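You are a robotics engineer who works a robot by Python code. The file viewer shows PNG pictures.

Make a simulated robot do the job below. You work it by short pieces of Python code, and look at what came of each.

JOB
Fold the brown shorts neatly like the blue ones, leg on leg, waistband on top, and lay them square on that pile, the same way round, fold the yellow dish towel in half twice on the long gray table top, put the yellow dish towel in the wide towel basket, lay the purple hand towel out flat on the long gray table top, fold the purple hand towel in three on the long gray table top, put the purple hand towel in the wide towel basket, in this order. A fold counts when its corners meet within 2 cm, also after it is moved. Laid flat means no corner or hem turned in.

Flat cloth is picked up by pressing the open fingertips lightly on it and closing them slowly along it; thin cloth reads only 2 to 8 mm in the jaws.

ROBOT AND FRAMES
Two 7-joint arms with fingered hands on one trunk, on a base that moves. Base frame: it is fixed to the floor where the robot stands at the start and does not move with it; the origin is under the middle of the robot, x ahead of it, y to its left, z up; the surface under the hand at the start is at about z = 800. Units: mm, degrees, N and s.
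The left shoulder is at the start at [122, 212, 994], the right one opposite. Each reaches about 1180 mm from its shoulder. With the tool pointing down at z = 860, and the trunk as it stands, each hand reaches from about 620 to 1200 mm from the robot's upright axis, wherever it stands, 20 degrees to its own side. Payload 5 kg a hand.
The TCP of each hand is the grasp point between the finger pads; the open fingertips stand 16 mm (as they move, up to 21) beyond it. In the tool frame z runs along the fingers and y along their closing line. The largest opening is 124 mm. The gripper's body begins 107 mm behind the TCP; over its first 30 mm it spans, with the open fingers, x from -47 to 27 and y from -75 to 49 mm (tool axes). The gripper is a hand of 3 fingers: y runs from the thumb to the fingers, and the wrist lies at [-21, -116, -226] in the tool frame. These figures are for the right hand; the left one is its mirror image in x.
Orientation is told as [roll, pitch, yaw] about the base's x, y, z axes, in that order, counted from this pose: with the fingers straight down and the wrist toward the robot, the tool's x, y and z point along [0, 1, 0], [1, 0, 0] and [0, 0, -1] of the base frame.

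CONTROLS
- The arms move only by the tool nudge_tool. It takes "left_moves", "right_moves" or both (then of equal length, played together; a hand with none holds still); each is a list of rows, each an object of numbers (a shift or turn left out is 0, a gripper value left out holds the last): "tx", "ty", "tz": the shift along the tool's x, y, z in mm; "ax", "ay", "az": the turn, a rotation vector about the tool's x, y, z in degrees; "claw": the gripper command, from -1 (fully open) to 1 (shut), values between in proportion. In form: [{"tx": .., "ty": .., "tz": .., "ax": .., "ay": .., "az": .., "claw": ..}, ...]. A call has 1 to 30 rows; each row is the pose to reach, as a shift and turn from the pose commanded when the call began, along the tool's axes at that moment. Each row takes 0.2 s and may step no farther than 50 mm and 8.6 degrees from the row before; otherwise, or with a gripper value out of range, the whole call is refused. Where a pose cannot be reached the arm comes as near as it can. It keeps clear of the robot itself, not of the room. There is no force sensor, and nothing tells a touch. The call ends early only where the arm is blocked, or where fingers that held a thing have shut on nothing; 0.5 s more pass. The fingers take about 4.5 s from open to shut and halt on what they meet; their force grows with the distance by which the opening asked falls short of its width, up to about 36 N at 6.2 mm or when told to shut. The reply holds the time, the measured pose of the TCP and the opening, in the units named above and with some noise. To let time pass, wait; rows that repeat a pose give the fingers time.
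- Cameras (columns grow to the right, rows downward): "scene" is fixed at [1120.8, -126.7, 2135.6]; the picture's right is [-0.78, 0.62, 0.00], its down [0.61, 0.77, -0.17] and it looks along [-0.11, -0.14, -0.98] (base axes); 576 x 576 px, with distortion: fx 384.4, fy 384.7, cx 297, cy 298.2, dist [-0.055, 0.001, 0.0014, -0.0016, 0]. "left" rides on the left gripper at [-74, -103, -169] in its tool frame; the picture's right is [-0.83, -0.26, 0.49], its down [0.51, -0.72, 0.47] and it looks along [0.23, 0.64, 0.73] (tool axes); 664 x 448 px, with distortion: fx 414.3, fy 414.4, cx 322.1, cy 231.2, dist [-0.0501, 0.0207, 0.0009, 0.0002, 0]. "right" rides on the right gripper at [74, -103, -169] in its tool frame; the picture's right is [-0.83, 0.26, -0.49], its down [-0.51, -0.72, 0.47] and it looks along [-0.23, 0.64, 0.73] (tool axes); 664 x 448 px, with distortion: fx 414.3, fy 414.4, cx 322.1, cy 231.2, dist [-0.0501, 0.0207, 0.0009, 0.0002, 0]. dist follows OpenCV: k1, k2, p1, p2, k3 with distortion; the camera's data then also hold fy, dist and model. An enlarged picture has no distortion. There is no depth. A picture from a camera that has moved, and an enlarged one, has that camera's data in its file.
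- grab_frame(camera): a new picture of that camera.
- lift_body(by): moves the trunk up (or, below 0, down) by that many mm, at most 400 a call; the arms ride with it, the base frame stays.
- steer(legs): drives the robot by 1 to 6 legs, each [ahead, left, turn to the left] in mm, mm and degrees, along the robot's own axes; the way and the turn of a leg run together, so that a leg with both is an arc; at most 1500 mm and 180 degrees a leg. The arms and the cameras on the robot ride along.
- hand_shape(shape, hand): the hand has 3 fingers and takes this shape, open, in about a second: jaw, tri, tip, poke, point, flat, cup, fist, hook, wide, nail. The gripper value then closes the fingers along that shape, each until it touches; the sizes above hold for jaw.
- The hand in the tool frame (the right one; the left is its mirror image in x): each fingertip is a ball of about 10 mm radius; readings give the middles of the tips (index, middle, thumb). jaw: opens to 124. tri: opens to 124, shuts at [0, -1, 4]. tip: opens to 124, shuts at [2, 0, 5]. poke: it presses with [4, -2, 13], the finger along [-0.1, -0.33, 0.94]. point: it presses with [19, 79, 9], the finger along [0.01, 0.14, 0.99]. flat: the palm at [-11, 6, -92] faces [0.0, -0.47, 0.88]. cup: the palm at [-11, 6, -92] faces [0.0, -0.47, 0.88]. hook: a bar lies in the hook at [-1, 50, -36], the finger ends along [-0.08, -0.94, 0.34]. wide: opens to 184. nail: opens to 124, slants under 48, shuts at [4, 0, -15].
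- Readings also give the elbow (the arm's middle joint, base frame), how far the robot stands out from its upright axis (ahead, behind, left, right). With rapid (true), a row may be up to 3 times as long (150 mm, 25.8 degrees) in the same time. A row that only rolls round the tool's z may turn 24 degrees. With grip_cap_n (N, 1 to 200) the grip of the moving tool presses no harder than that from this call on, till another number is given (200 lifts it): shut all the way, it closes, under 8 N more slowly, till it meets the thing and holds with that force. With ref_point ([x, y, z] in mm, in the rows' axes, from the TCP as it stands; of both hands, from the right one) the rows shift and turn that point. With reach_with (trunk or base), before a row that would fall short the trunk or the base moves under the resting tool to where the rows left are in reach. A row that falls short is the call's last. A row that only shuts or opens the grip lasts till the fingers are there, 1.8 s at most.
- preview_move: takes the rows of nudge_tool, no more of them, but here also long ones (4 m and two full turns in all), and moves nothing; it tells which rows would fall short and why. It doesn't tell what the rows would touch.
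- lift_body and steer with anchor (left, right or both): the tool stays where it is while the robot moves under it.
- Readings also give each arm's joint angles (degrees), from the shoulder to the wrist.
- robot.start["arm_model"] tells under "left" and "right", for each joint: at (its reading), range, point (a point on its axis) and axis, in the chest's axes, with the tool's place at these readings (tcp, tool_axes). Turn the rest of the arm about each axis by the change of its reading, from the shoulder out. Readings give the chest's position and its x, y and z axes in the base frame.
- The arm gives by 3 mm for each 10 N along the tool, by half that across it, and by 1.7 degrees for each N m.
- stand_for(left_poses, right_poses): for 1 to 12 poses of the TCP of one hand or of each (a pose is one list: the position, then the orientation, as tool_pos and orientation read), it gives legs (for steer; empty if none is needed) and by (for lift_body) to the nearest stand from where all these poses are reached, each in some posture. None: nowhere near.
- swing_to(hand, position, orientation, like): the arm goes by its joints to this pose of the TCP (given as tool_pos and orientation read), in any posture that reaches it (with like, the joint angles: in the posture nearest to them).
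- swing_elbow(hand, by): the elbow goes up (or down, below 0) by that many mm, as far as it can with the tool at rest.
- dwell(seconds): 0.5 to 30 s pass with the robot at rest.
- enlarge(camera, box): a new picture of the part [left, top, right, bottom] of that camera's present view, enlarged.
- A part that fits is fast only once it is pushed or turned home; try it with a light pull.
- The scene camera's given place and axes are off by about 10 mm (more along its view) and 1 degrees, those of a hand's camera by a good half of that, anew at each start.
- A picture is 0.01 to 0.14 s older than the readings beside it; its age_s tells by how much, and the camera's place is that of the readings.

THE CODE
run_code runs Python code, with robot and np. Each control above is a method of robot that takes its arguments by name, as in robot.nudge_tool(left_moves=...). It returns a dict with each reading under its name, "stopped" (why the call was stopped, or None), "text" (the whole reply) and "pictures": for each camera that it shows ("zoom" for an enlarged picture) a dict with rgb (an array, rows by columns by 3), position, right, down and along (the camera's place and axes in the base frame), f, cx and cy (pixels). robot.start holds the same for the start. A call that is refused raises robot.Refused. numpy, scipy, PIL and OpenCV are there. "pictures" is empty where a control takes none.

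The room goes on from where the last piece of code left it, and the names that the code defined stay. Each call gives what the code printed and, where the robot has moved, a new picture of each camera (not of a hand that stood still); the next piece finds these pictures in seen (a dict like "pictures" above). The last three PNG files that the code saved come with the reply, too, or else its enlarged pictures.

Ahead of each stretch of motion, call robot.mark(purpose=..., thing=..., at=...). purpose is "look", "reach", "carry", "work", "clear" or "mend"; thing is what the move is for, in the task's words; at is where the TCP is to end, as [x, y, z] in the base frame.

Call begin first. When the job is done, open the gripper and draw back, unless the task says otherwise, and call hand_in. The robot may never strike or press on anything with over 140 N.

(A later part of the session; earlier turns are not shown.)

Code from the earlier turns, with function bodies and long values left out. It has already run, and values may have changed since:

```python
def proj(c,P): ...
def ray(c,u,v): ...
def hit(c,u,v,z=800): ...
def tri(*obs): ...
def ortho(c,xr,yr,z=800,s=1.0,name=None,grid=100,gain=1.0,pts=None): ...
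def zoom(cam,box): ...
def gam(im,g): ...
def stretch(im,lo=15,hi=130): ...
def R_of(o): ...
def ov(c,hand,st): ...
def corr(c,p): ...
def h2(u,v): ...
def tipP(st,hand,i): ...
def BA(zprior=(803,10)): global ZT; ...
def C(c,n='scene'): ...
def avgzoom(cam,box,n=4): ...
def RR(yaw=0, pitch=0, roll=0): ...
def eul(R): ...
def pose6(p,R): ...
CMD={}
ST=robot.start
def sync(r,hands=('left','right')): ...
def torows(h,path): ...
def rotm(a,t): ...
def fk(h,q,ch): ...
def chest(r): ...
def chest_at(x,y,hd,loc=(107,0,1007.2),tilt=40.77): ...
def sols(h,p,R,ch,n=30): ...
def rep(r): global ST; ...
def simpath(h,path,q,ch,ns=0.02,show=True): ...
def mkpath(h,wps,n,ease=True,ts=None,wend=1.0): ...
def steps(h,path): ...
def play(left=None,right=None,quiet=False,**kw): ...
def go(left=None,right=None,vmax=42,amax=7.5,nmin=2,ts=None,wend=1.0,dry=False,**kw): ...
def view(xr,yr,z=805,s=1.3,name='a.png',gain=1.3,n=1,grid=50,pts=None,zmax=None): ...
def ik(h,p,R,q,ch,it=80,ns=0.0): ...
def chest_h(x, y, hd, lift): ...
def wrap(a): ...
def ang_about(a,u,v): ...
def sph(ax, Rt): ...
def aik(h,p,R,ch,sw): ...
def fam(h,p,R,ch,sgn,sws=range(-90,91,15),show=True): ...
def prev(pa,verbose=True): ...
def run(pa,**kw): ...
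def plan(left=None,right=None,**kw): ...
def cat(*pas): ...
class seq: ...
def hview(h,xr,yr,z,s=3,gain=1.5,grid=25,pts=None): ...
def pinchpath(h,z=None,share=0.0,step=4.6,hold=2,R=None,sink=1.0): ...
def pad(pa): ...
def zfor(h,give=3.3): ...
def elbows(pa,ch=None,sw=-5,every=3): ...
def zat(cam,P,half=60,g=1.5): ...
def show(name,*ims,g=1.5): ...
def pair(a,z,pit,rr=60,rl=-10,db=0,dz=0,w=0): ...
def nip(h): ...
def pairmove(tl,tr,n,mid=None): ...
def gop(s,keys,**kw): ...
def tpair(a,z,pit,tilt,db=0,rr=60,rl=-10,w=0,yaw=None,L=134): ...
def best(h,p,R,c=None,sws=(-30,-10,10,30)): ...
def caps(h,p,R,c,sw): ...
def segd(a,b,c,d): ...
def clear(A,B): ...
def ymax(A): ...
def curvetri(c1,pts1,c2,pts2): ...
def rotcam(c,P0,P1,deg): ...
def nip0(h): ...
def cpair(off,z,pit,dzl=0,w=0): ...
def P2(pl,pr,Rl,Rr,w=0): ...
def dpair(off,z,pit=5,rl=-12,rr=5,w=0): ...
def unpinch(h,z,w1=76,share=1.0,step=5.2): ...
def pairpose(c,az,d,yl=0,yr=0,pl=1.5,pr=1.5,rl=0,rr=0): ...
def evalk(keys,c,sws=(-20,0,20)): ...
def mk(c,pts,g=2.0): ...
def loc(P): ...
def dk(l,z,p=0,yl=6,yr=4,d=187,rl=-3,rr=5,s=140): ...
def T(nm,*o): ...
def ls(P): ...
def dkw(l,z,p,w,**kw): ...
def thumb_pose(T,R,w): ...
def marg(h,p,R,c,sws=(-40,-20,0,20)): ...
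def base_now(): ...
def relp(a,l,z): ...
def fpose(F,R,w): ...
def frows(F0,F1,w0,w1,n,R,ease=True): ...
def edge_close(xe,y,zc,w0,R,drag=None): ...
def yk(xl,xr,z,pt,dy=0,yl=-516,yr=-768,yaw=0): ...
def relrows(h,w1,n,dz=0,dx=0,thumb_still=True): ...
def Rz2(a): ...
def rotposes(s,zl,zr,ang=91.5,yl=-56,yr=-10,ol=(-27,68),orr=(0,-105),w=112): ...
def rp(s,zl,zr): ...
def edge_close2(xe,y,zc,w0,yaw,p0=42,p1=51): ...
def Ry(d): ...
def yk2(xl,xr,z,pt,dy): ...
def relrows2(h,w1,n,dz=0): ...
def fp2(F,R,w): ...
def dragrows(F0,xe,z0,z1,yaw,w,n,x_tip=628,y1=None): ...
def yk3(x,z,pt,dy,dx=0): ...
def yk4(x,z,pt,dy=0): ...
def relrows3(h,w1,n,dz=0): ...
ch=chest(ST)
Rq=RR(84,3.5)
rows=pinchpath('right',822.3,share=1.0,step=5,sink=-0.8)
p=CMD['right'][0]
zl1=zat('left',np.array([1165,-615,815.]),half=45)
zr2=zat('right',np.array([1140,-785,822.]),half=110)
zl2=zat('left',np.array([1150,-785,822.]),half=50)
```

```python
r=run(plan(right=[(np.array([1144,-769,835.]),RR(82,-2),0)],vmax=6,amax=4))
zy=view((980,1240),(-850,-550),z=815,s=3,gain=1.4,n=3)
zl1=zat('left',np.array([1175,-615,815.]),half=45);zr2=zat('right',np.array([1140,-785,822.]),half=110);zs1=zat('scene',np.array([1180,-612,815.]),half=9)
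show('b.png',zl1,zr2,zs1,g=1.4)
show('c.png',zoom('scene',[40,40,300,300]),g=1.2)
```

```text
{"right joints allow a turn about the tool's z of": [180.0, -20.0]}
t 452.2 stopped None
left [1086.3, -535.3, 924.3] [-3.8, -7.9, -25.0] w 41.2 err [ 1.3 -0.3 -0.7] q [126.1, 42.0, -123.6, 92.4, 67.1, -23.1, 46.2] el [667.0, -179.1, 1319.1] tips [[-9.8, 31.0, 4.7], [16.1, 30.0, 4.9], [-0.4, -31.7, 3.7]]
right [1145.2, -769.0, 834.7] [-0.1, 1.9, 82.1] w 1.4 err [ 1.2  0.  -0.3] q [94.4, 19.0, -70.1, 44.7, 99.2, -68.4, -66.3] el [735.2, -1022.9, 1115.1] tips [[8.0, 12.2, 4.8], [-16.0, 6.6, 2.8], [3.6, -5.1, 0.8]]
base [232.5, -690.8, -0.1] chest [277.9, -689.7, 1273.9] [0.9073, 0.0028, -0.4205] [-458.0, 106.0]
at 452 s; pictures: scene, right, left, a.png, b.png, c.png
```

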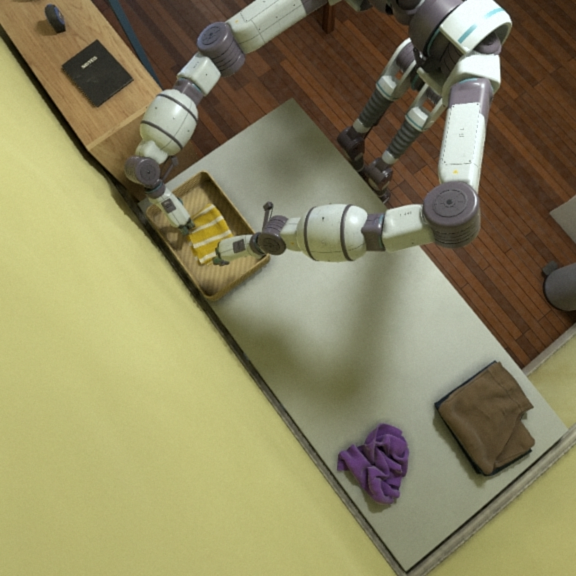

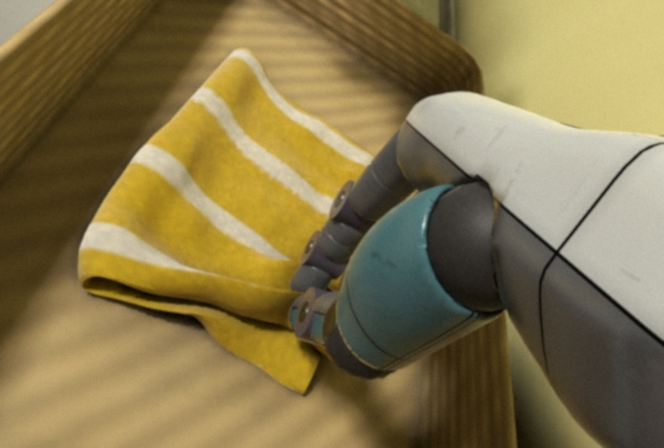

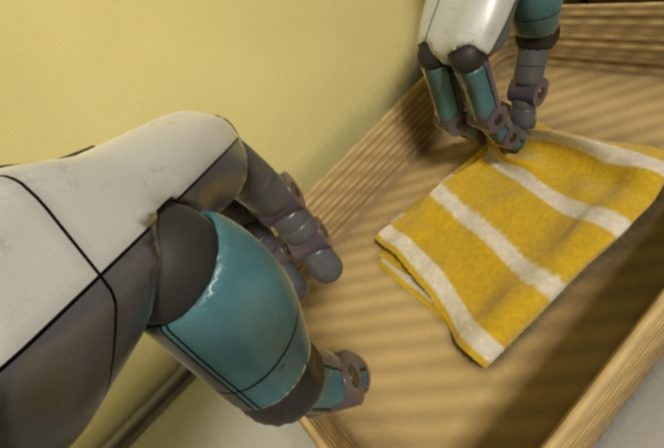

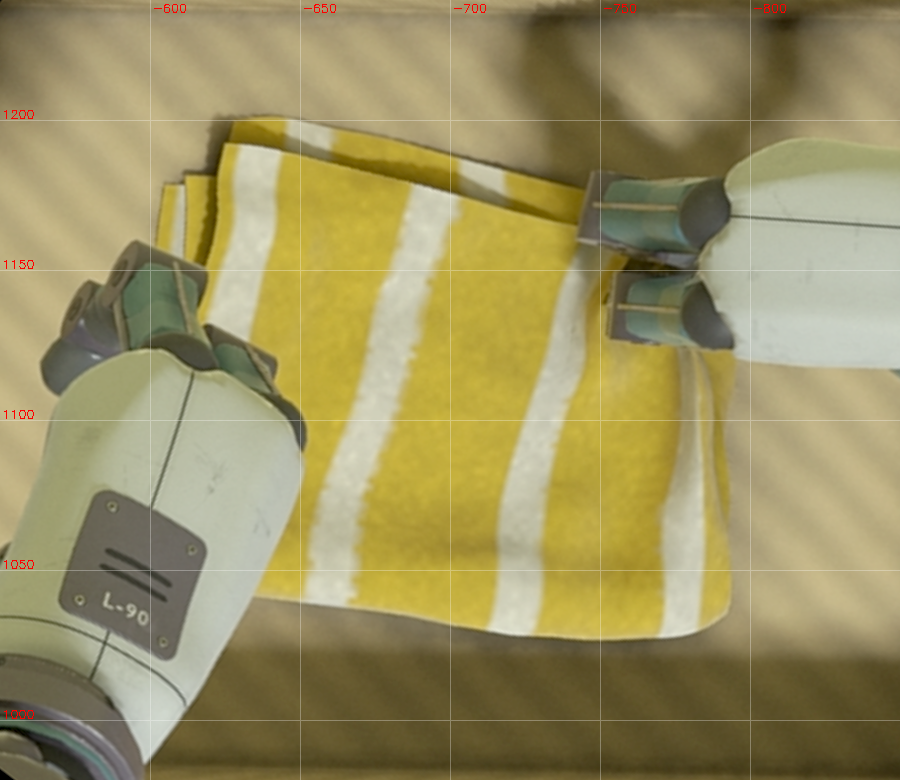

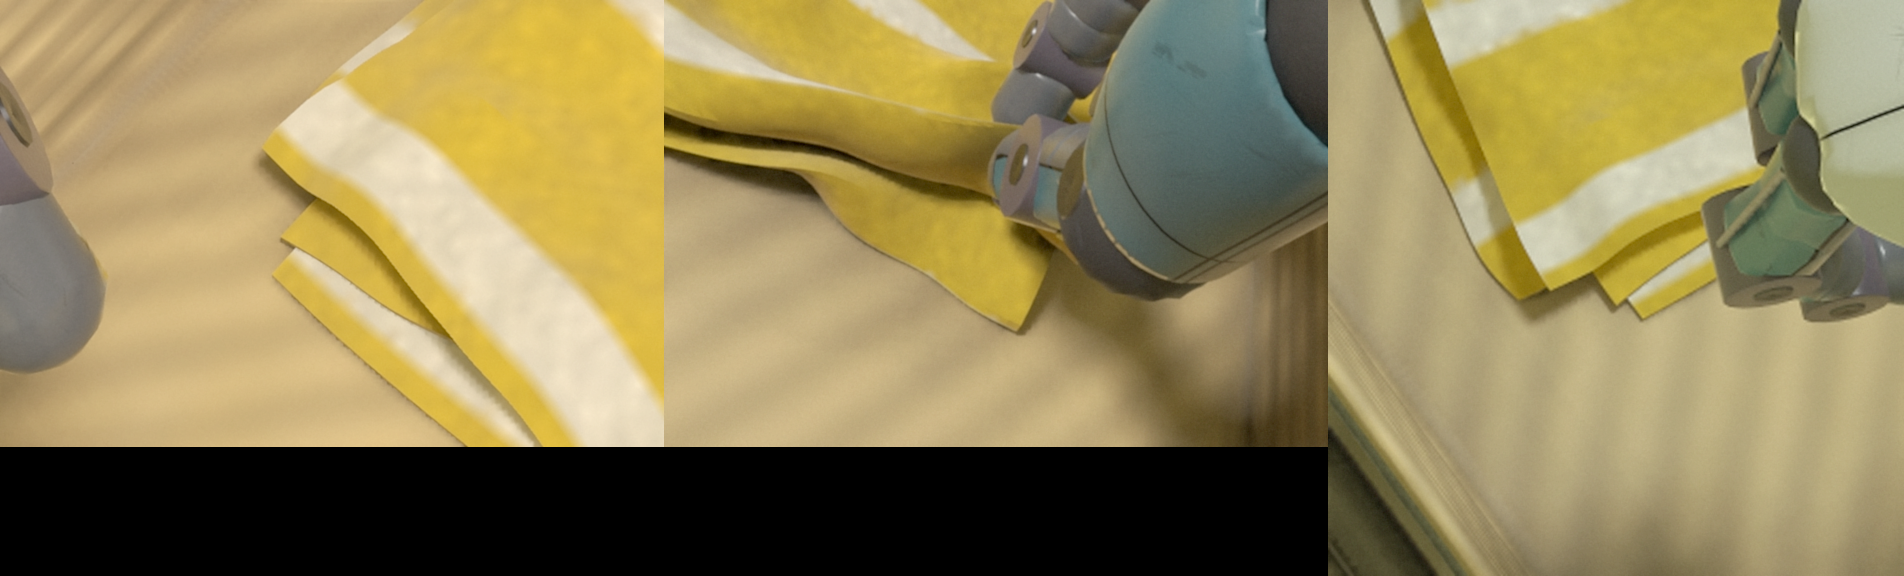

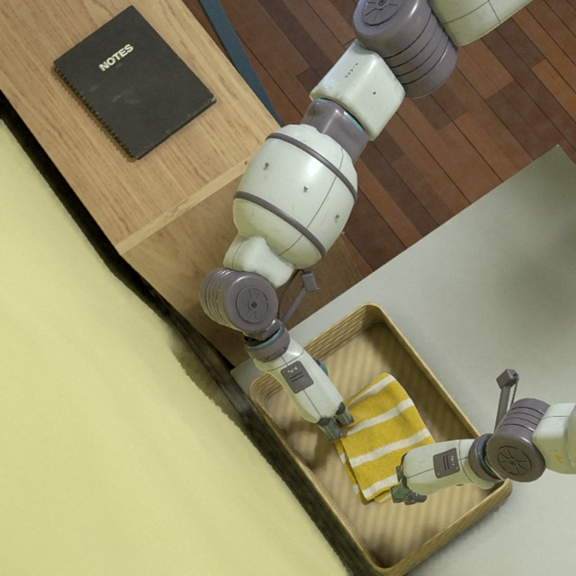

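```python
print('R bottom corner',hit(zr2,1020-664,332,811).round(1))
r=run(plan(right=[(np.array([1146,-754,829.]),RR(86,3),0)],vmax=5,amax=4))
zy=view((980,1240),(-850,-550),z=815,s=3,gain=1.4,n=3)
zl1=zat('left',np.array([1175,-615,815.]),half=45);zr2=zat('right',np.array([1140,-785,822.]),half=110);zs1=zat('scene',np.array([1180,-612,815.]),half=9)
show('b.png',zl1,zr2,zs1,g=1.4)
```

```text
R bottom corner [1156.6 -805.8  811. ]
{"right joints allow a turn about the tool's z of": [190.0, -10.0]}
t 453.4 stopped None
left [1086.3, -535.1, 924.3] [-3.8, -7.9, -25.0] w 41.2 err [ 1.3 -0.1 -0.7] q [126.1, 42.0, -123.6, 92.4, 67.1, -23.1, 46.2] el [667.0, -179.1, 1319.1] tips [[-9.8, 31.0, 4.7], [16.1, 30.0, 4.9], [-0.4, -31.7, 3.7]]
right [1146.6, -754.2, 828.2] [0.1, -3.0, 85.9] w 1.4 err [ 0.6 -0.2 -0.8] q [93.3, 16.5, -66.8, 39.5, 102.8, -70.2, -74.5] el [738.1, -1004.0, 1106.8] tips [[8.0, 12.2, 4.8], [-16.0, 6.6, 2.8], [3.6, -5.1, 0.8]]
base [232.5, -690.8, -0.1] chest [277.8, -689.6, 1273.9] [0.9073, 0.0029, -0.4205] [-458.0, 106.0]
at 454 s; pictures: scene, right, a.png, b.png
```

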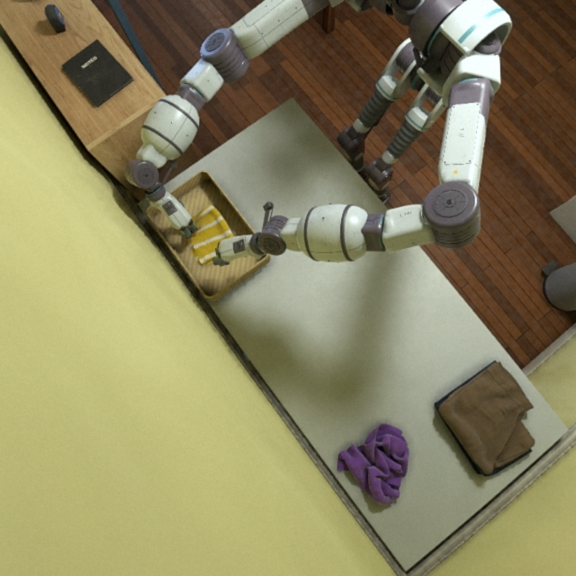

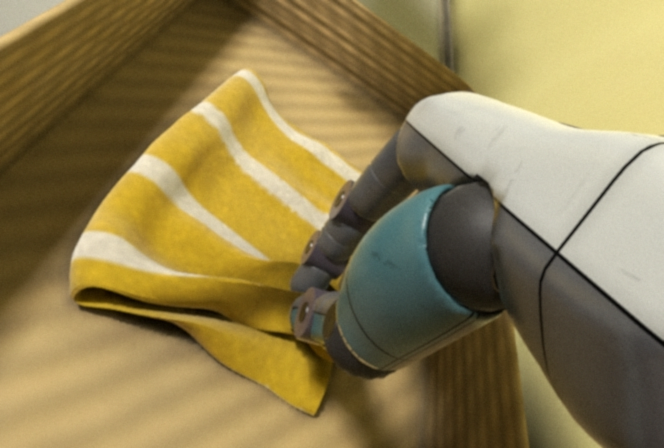

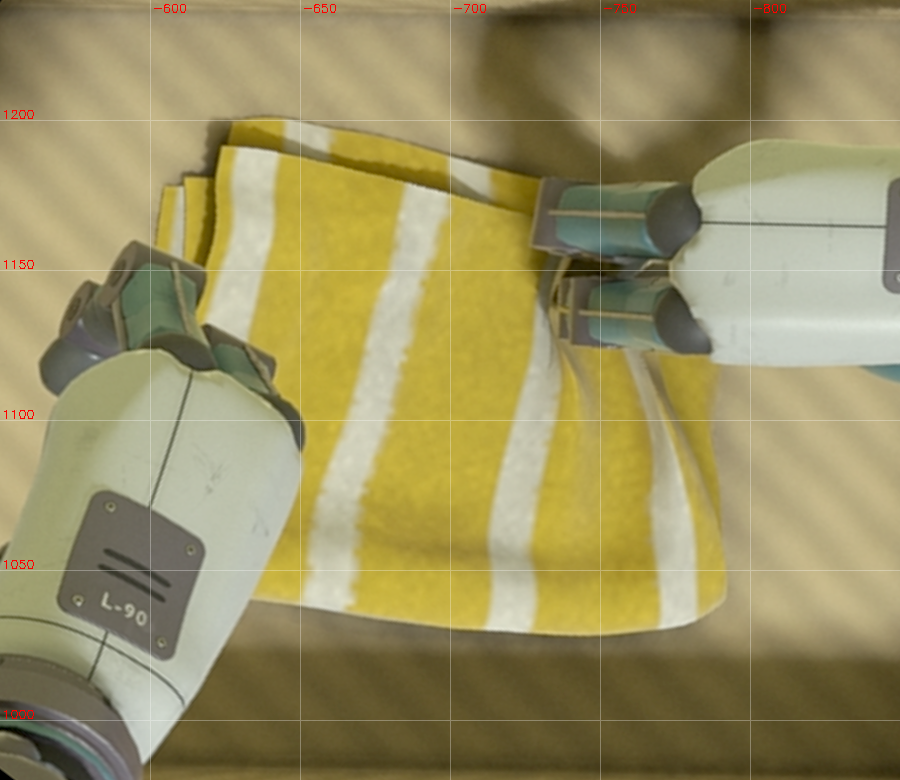

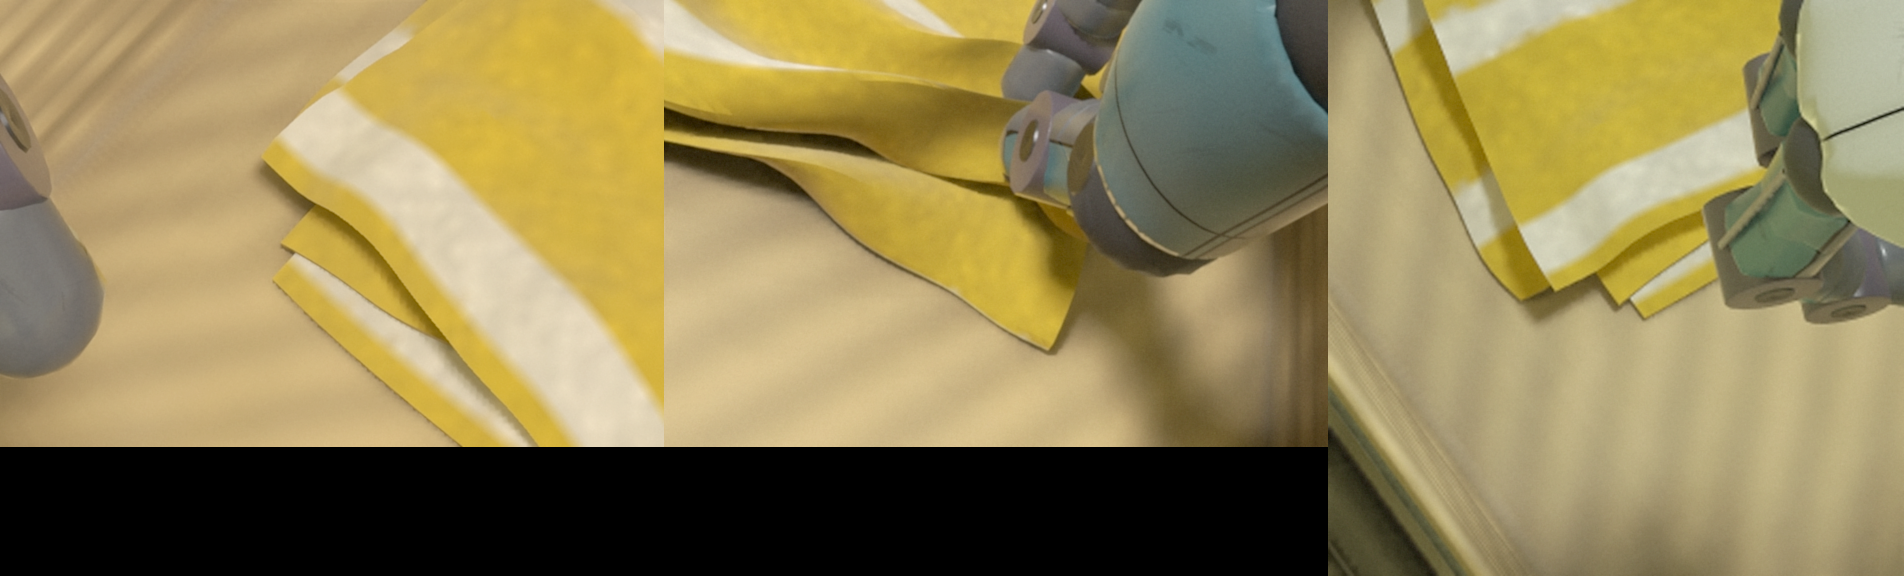

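```python
Rq=RR(-10,-8)
F=np.array([1188,-651,820.])
k1=fpose(F+[-6,6,45],Rq,40);k2=fpose(F+[0,0,12],Rq,40)
print(int(clear(caps('left',k2[0],Rq,ch,-5),caps('right',*CMD['right'][:2],ch,0))),marg('left',k2[0],Rq,ch))
r=run(plan(left=[k1,k2],vmax=25))
print(np.round([tipP(ST,'left',i) for i in range(3)],1))
zy=view((1080,1260),(-760,-560),z=815,s=4,gain=1.4,n=3)
zl1=zat('left',np.array([1180,-645,815.]),half=90);show('b.png',zl1,g=1.4)
```

```text
25 [(-40, 37, -72), (-20, 42, -64), (0, 44, -55), (20, 33, -45)]
{"left joints allow a turn about the tool's z of": [70.0, -90.0]}
t 455.8 stopped None
left [1160.6, -646.2, 840.1] [-0.2, 8.2, -10.0] w 41.0 err [ 1.2 -0.2 -0.8] q [117.4, 16.5, -122.4, 63.4, 85.1, -40.4, 46.3] el [763.0, -370.1, 1267.9] tips [[-9.8, 31.0, 4.7], [16.1, 30.0, 4.9], [-0.4, -31.7, 3.7]]
right [1146.4, -753.5, 828.2] [0.1, -2.9, 85.9] w 1.4 err [ 0.4  0.5 -0.8] q [93.3, 16.4, -66.9, 39.4, 102.7, -70.2, -74.5] el [737.1, -1002.9, 1106.9] tips [[8.0, 12.2, 4.8], [-16.0, 6.6, 2.8], [3.6, -5.1, 0.8]]
base [232.5, -690.8, -0.1] chest [277.6, -689.7, 1274.4] [0.9077, 0.0029, -0.4196] [-458.0, 106.0]
[[1188.5 -661.1  831.1]
 [1191.9 -635.4  830.9]
 [1129.1 -641.1  841. ]]
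at 456 s; pictures: scene, left, a.png, b.png
```

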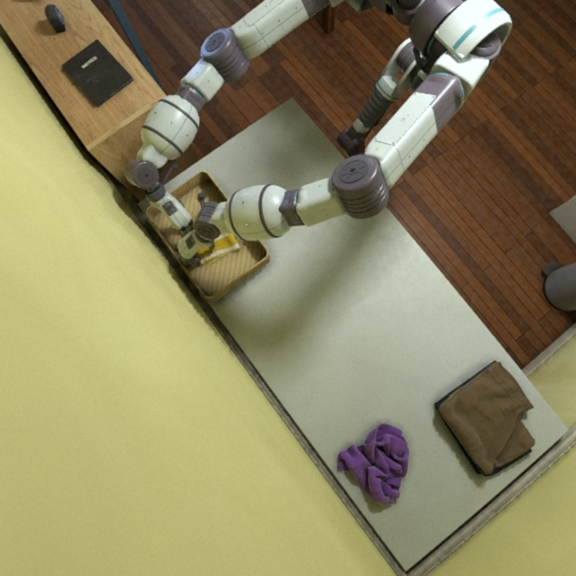

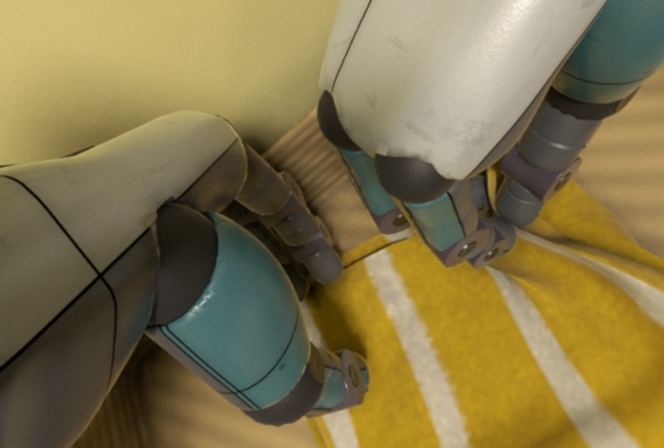

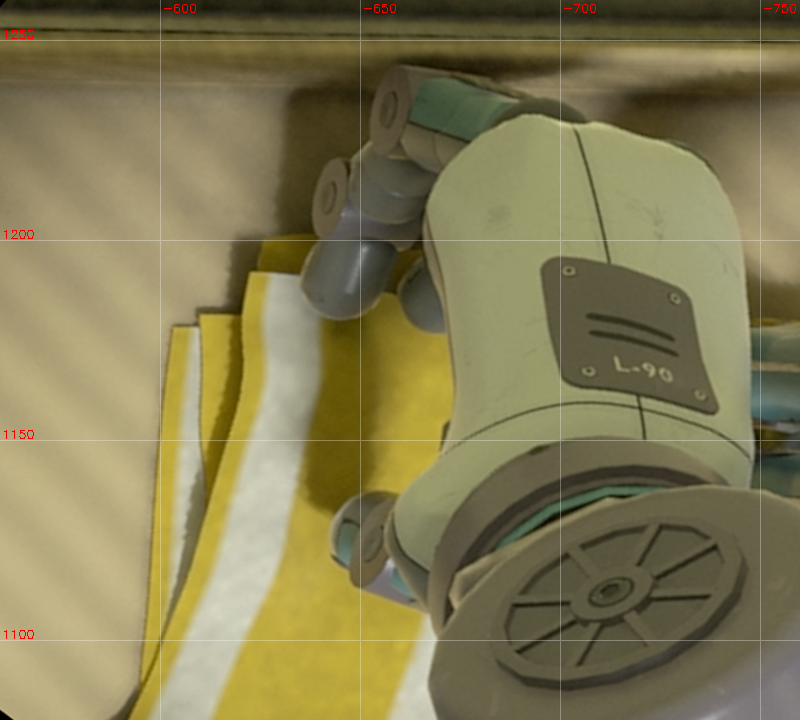

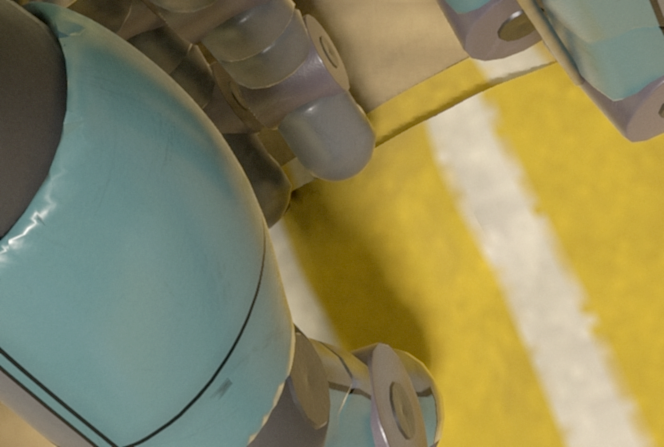

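```python
F=np.array([1185.5,-651,816.5])
r=run(plan(left=[fpose(F,Rq,40)],vmax=6))
e=ST['left_tool_pos'][2]-CMD['left'][0][2];print('give',e)
if e<0.7:
    F[2]-=2.5;r=run({'left':[fpose(F,Rq,40)]*2})
r=run({'left':frows(F,F+[-6,19,0],40,40,4,Rq)})
print(np.round([tipP(ST,'left',i) for i in range(3)],1))
zy=view((1000,1260),(-760,-540),z=815,s=3.4,gain=1.4,n=3)
zl1=zat('left',np.array([1180,-645,815.]),half=120);show('b.png',zl1,robot.grab_frame(camera='right')['pictures']['right'],g=1.4)
```

```text
{"left joints allow a turn about the tool's z of": [70.0, -80.0]}
t 457.1 stopped None
left [1158.9, -646.2, 829.6] [-0.1, 7.7, -9.9] w 41.0 err [ 2.  -0.2  4.2] q [116.6, 16.4, -122.6, 63.4, 83.4, -39.6, 47.6] el [763.1, -370.0, 1262.2] tips [[-9.8, 31.0, 4.7], [16.1, 29.0, 4.2], [-0.4, -31.7, 3.7]]
right [1146.1, -753.3, 828.6] [0.1, -2.9, 85.9] w 1.4 err [ 0.1  0.7 -0.4] q [93.3, 16.4, -66.9, 39.4, 102.8, -70.2, -74.6] el [737.1, -1002.9, 1106.9] tips [[8.0, 12.2, 4.8], [-16.0, 6.6, 2.8], [3.6, -5.1, 0.8]]
base [232.5, -690.8, -0.1] chest [276.5, -689.6, 1274.7] [0.9081, 0.0029, -0.4186] [-458.0, 106.0]
give 4.171520241238568
{"left joints allow a turn about the tool's z of": [70.0, -90.0]}
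t 458.4 stopped None
left [1152.4, -629.3, 829.5] [-0.1, 7.5, -10.2] w 40.4 err [ 1.5 -2.3  4.1] q [117.1, 18.7, -122.7, 66.0, 82.0, -39.1, 48.2] el [758.0, -352.0, 1265.0] tips [[-9.8, 31.0, 4.7], [15.9, 29.5, 4.7], [-0.7, -31.1, 3.9]]
right [1146.1, -753.6, 828.6] [0.1, -3.0, 85.9] w 1.4 err [ 0.1  0.4 -0.4] q [93.3, 16.4, -66.9, 39.4, 102.8, -70.2, -74.5] el [738.0, -1003.1, 1106.7] tips [[8.0, 12.2, 4.8], [-16.0, 6.6, 2.8], [3.6, -5.1, 0.8]]
base [232.5, -690.8, -0.1] chest [276.6, -690.1, 1274.6] [0.908, 0.003, -0.4189] [-458.0, 106.0]
[[1180.3 -644.3  820.8]
 [1183.4 -618.7  821. ]
 [1121.4 -624.4  829.7]]
at 458 s; pictures: scene, left, a.png, b.png
```

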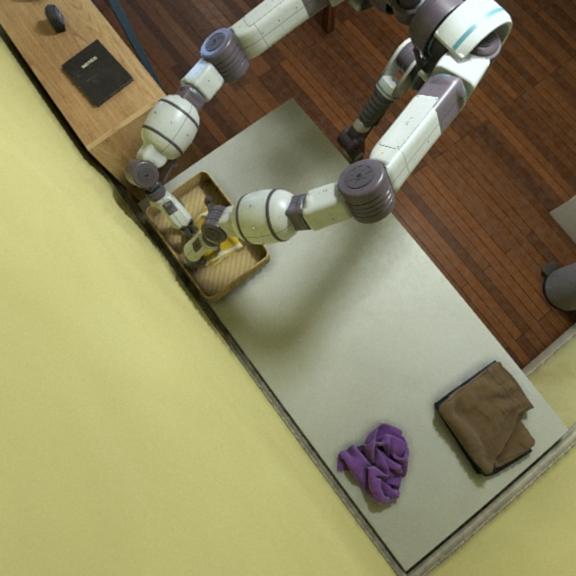

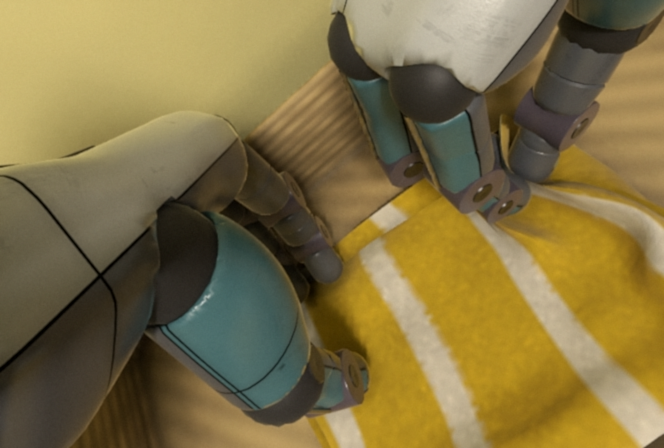

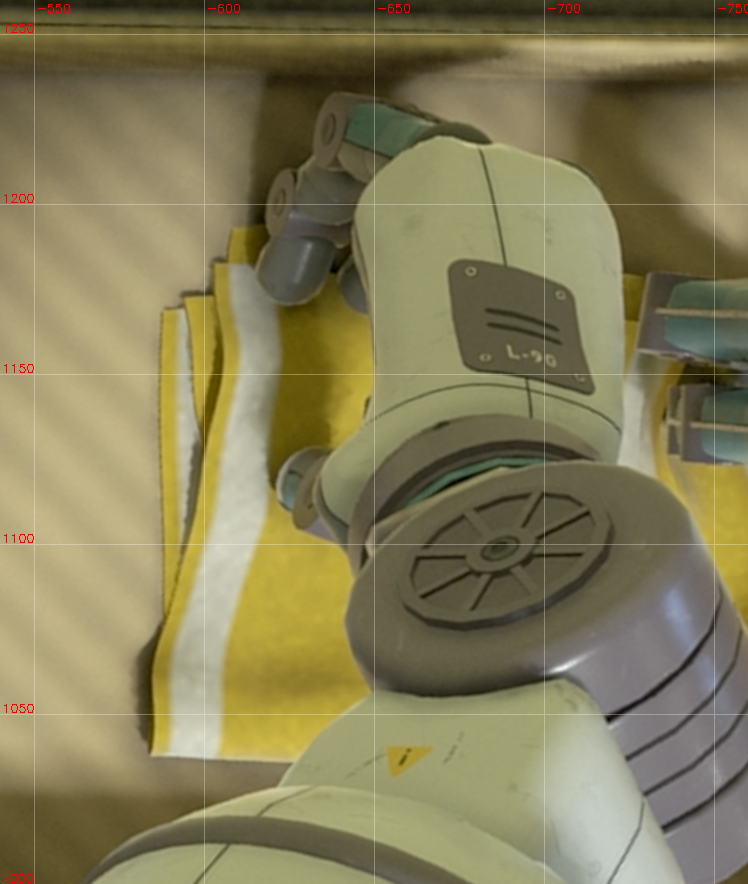

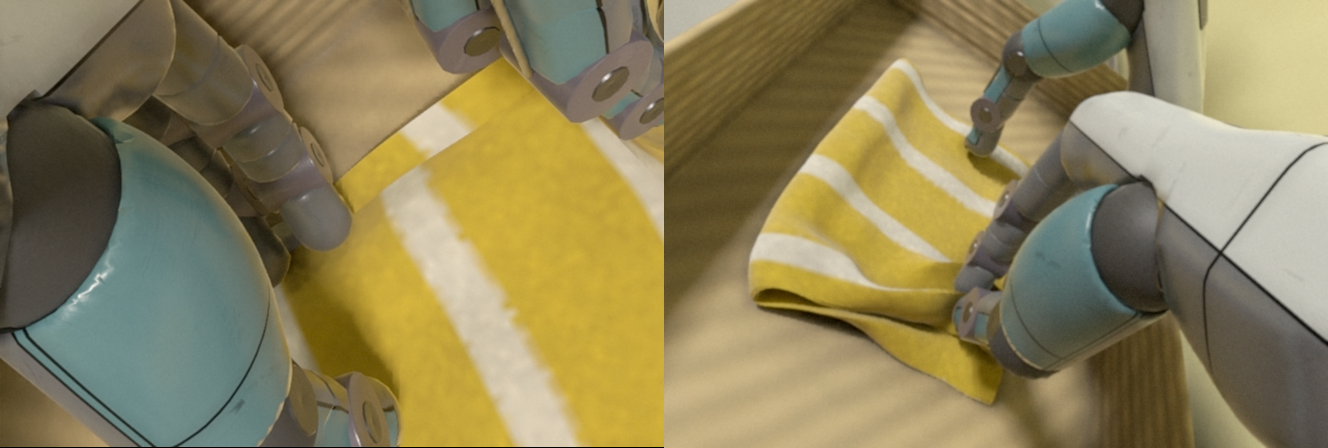

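```python
cr=C(robot.grab_frame(camera='right')['pictures']['right'],'right')
print('R bottom corner',hit(cr,993-664,404,811).round(1),'crease R end',hit(cr,752-664,300,818).round(1))
zl2=zat('left',np.array([1160,-755,835.]),half=90);zs2=zat('scene',np.array([1165,-750,825.]),half=16)
show('b.png',zl2,zs2,g=1.5)
```

```text
R bottom corner [1170.2 -790.6  811. ] crease R end [1047.6 -791.8  818. ]
at 458 s; pictures: b.png
```

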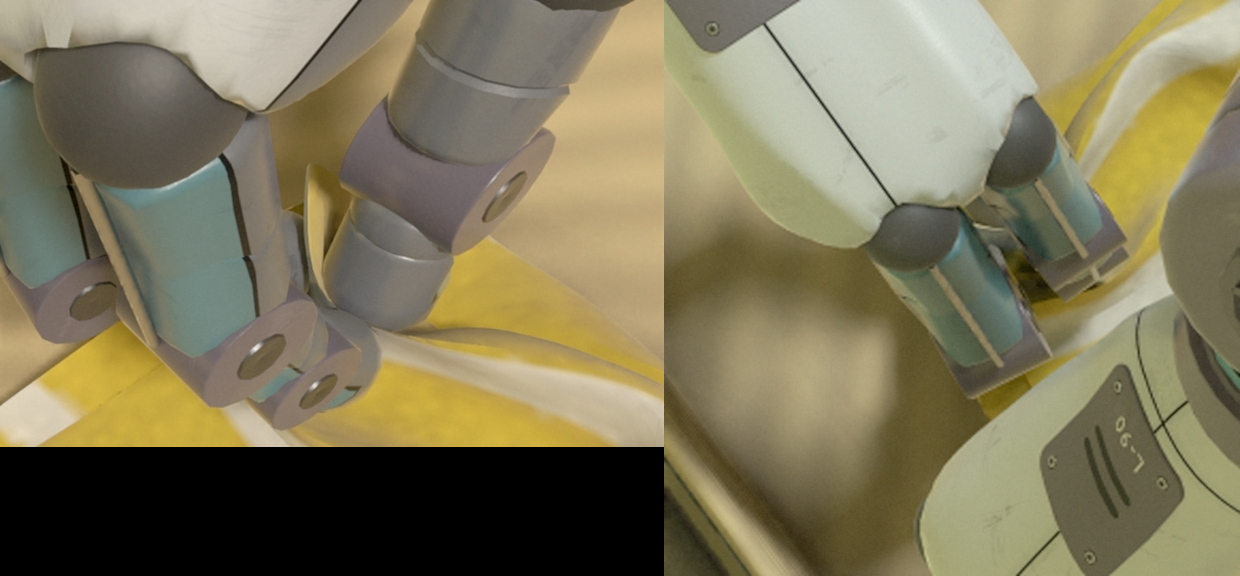

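```python
rows=[]
for i in range(1,7):
    u=i/6;w=24*u;R=RR(86,3+7*u);rows.append(thumb_pose([1146,-762-4*u,823-(823-813.3)*u**1.5],R,w))
rows+=[rows[-1]]
print(np.round(rows[-1][0]),(rows[-1][0]+rows[-1][1]@np.array([-21,-116,-226])).round())
r=run({'right':rows})
print(np.round([tipP(ST,'right',i) for i in range(3)],1))
F=np.array([1179.5,-632,817.5]);Rq=RR(-10,-8)
if ST['right_tool_pos'][2]-CMD['right'][0][2]>0.3:
    r=run({'left':frows(F,F+[-3,17,0],40,40,4,Rq)})
zy=view((1000,1260),(-760,-540),z=815,s=3.4,gain=1.4,n=3)
zl1=zat('left',np.array([1170,-700,815.]),half=150);show('b.png',zl1,robot.grab_frame(camera='right')['pictures']['right'],g=1.4)
```

```text
[1148. -745.  821.] [1158. -899. 1023.]
{"right joints allow a turn about the tool's z of": [110.0, -10.0]}
t 460.4 stopped None
left [1151.9, -628.1, 830.2] [-0.1, 7.6, -10.1] w 40.8 err [ 1.  -1.1  4.8] q [117.1, 18.7, -122.7, 65.9, 82.1, -39.3, 48.1] el [757.9, -351.1, 1264.8] tips [[-8.5, 29.0, 4.5], [15.1, 29.5, 5.5], [-0.7, -31.1, 3.9]]
right [1147.7, -743.9, 823.7] [-0.2, -9.9, 86.1] w 25.7 err [0.2 0.6 3. ] q [91.2, 15.6, -62.5, 36.5, 106.6, -70.0, -80.1] el [733.0, -998.1, 1093.3] tips [[8.6, 20.7, 4.9], [-16.5, 20.6, 4.7], [0.4, -21.9, 3.8]]
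base [232.5, -690.7, -0.1] chest [275.8, -689.7, 1274.8] [0.9083, 0.003, -0.4182] [-458.0, 106.0]
[[1140.6 -722.1  822.4]
 [1165.6 -724.   822.7]
 [1145.9 -764.7  816.2]]
{"left joints allow a turn about the tool's z of": [70.0, -90.0]}
t 461.7 stopped None
left [1149.8, -611.5, 830.3] [-0.1, 7.6, -10.1] w 40.9 err [ 1.9 -1.5  3.9] q [117.9, 20.2, -123.7, 67.3, 82.5, -38.4, 47.7] el [754.8, -339.0, 1270.0] tips [[-8.8, 29.6, 5.4], [15.1, 30.6, 5.3], [-0.7, -31.1, 3.9]]
right [1147.8, -743.5, 822.3] [-0.1, -10.0, 86.1] w 16.1 err [0.3 1.  1.6] q [91.2, 15.7, -62.5, 36.8, 106.7, -69.9, -80.1] el [733.1, -998.9, 1092.1] tips [[7.9, 15.3, 3.8], [-15.0, 15.8, 5.1], [1.5, -16.5, 2.0]]
base [232.5, -690.8, -0.1] chest [276.4, -689.8, 1274.0] [0.9076, 0.003, -0.4197] [-458.0, 106.0]
at 462 s; pictures: scene, right, left, a.png, b.png
```

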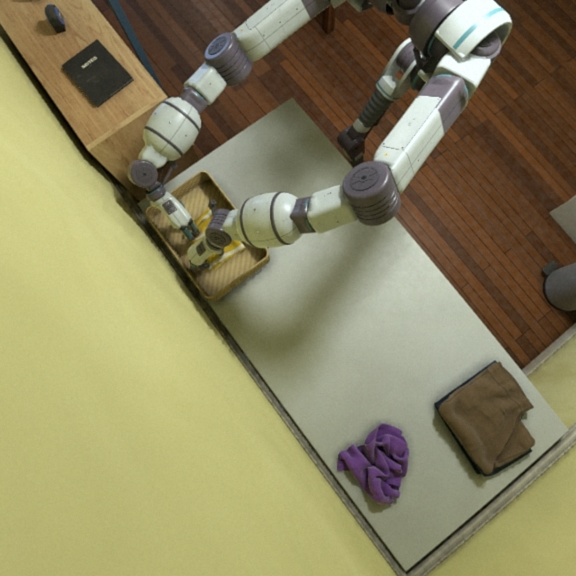

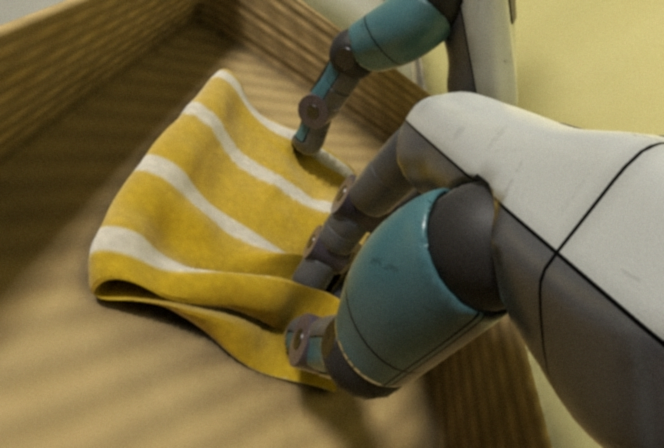

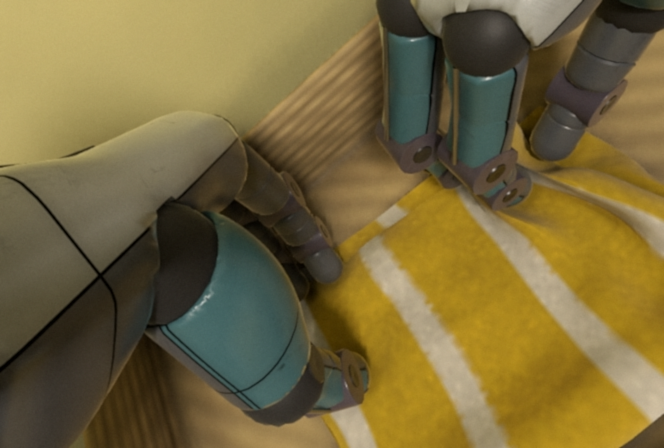

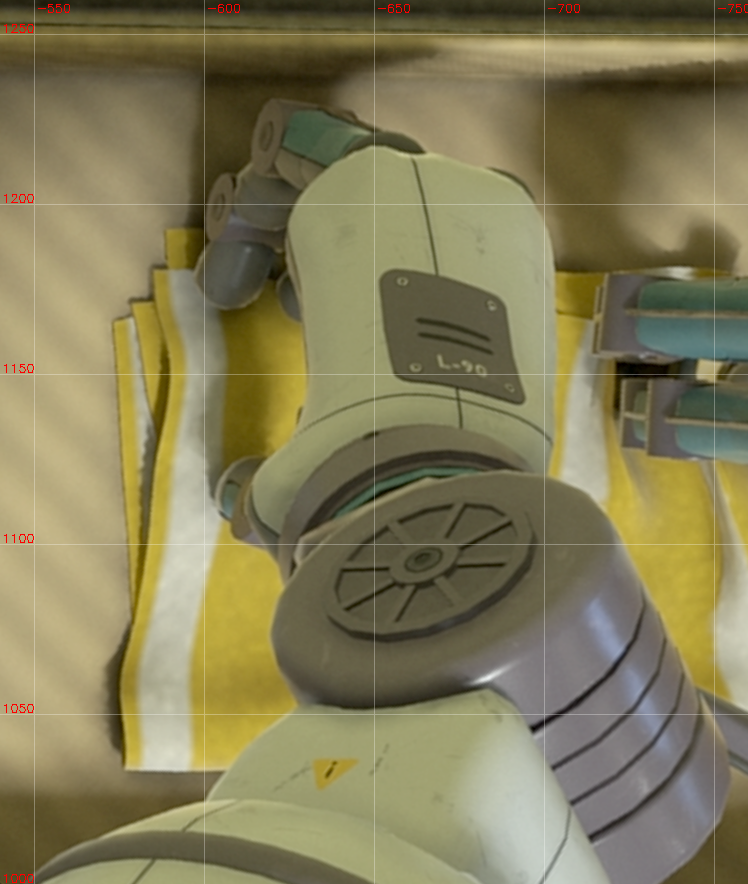

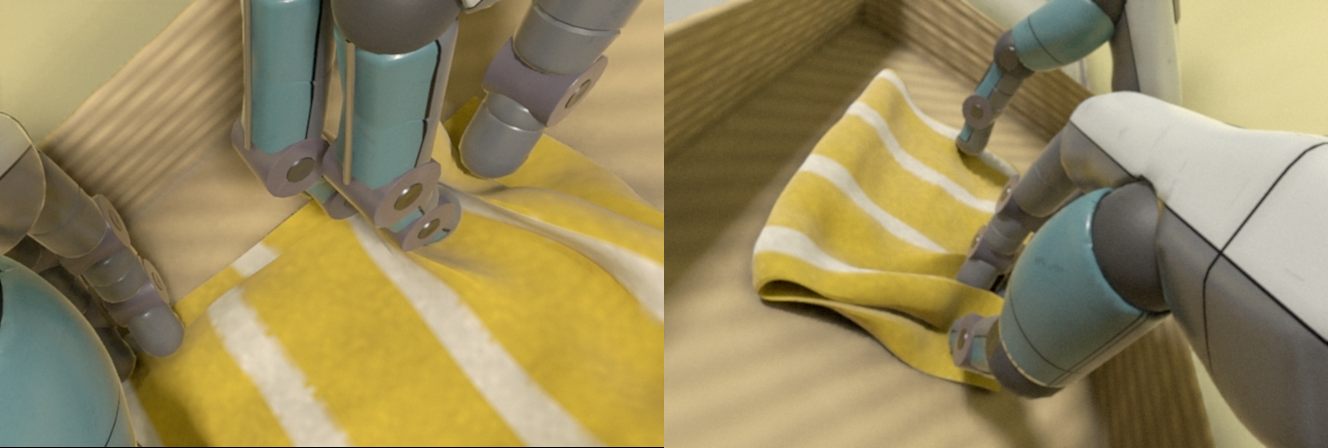

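```python
Rq=RR(-14,1.6);T=np.array([1119,-600,818.5])
k0=thumb_pose(T+[0,0,8],Rq,41);k1=thumb_pose(T,Rq,41)
r=run({'left':[fpose([1177,-615,828],RR(-11,-5),41),k0,thumb_pose(T+[0,0,3],Rq,41),k1,k1]})
print(np.round([tipP(ST,'left',i) for i in range(3)],1))
rows=[thumb_pose(T,Rq,w) for w in np.linspace(41,17,6)[1:]]
r=run({'left':rows+[rows[-1]]})
print(np.round([tipP(ST,'left',i) for i in range(3)],1))
zy=view((1000,1260),(-760,-540),z=815,s=3.4,gain=1.4,n=3)
zl1=zat('left',np.array([1150,-640,815.]),half=130);show('b.png',zl1,zat('right',np.array([1150,-610,820.]),half=70),g=1.5)
```

```text
{"left joints allow a turn about the tool's z of": [10.0, -120.0]}
t 462.9 stopped None
left [1149.3, -607.2, 828.4] [0.0, -1.5, -14.1] w 41.6 err [0.3 0.3 5.5] q [116.6, 24.8, -121.9, 74.2, 63.5, -32.3, 58.8] el [742.0, -303.1, 1260.1] tips [[-8.8, 29.6, 5.4], [16.5, 30.0, 4.7], [-0.1, -31.4, 3.2]]
right [1147.7, -743.4, 822.5] [-0.2, -10.0, 86.1] w 16.3 err [0.2 1.1 1.8] q [91.2, 15.7, -62.5, 36.8, 106.6, -69.9, -80.1] el [733.1, -998.9, 1092.1] tips [[7.9, 15.3, 3.8], [-15.0, 15.8, 5.1], [0.0, -17.1, 1.9]]
base [232.5, -690.8, -0.1] chest [276.2, -689.1, 1273.8] [0.9077, 0.0028, -0.4196] [-458.0, 106.0]
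[[1176.  -623.   823.8]
 [1182.5 -598.5  824.5]
 [1118.9 -599.7  824.4]]
{"left joints allow a turn about the tool's z of": [10.0, -120.0]}
t 464.6 stopped None
left [1138.4, -605.8, 826.2] [-0.1, -2.0, -14.1] w 11.3 err [ 1.1 -1.2  3.7] q [116.5, 26.3, -121.4, 76.9, 59.6, -32.9, 62.1] el [738.1, -292.0, 1259.0] tips [[-8.0, 13.7, 3.5], [15.7, 13.9, 2.5], [-1.6, -6.9, 1.5]]
right [1148.0, -743.6, 822.5] [-0.1, -10.0, 86.1] w 16.3 err [0.5 0.9 1.8] q [91.2, 15.7, -62.5, 36.8, 106.6, -69.9, -80.0] el [733.1, -998.9, 1092.1] tips [[7.9, 15.3, 3.8], [-15.0, 15.8, 5.1], [1.5, -17.1, 1.6]]
base [232.5, -690.8, -0.1] chest [276.8, -689.5, 1273.7] [0.9075, 0.0029, -0.4201] [-458.0, 106.0]
[[1149.8 -616.9  823.2]
 [1155.8 -594.   824.2]
 [1131.4 -605.7  824.5]]
at 465 s; pictures: scene, left, a.png, b.png
```

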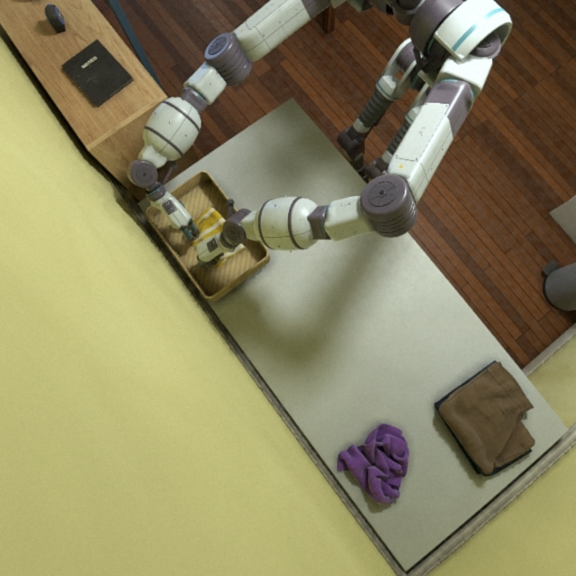

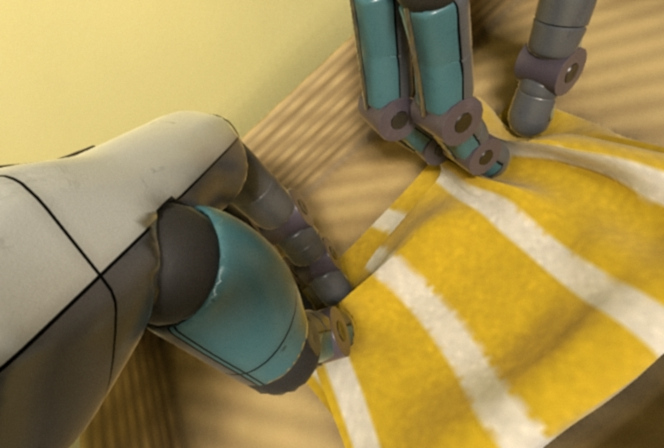

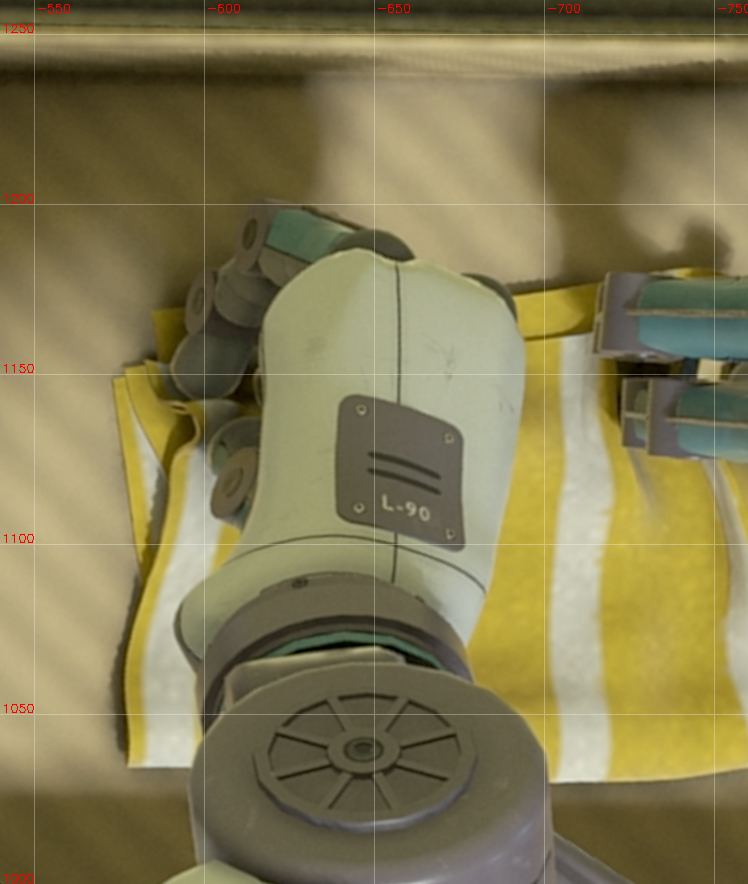

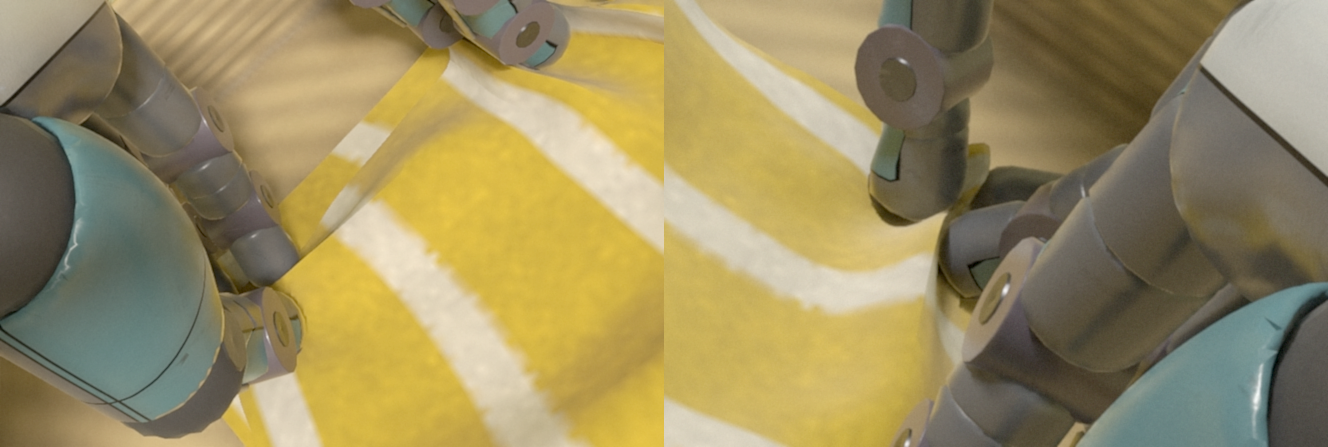

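```python
Rq=RR(-14,1.0)
rows=[]
for i in range(1,7):
    u=i/6;rows.append(thumb_pose(np.array([1130,-605,820.])*(1-u)+np.array([1119,-601,820.])*u,Rq,12+(32-12)*u))
r=run({'left':rows+[rows[-1]]})
t_=np.array([tipP(ST,'left',i) for i in range(3)]);print(t_.round(1))
zy=view((1000,1260),(-760,-540),z=815,s=3.4,gain=1.4,n=3)
zl1=zat('left',np.array([1150,-640,815.]),half=130);show('b.png',zl1,zat('right',np.array([1150,-610,820.]),half=70),g=1.5)
```

```text
{"left joints allow a turn about the tool's z of": [10.0, -120.0]}
t 467.1 stopped None
left [1145.5, -609.2, 828.4] [-0.2, -0.9, -14.1] w 33.4 err [ 0.9 -1.8  4.4] q [117.3, 24.8, -122.4, 74.8, 64.5, -32.5, 58.8] el [742.0, -303.0, 1263.0] tips [[-8.3, 25.6, 4.9], [16.1, 26.6, 5.2], [0.3, -30.5, 3.8]]
right [1147.9, -743.6, 822.4] [-0.1, -10.0, 86.0] w 16.3 err [0.4 0.9 1.7] q [91.3, 15.9, -62.5, 37.1, 106.6, -69.9, -79.8] el [733.1, -1000.0, 1091.2] tips [[7.9, 15.3, 3.8], [-15.0, 15.8, 5.1], [1.5, -17.1, 1.6]]
base [232.5, -690.8, -0.1] chest [277.1, -689.7, 1272.6] [0.9068, 0.0029, -0.4216] [-458.0, 106.0]
[[1168.4 -623.5  823.9]
 [1175.3 -600.1  823.6]
 [1116.1 -601.5  824.1]]
at 467 s; pictures: scene, left, a.png, b.png
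```

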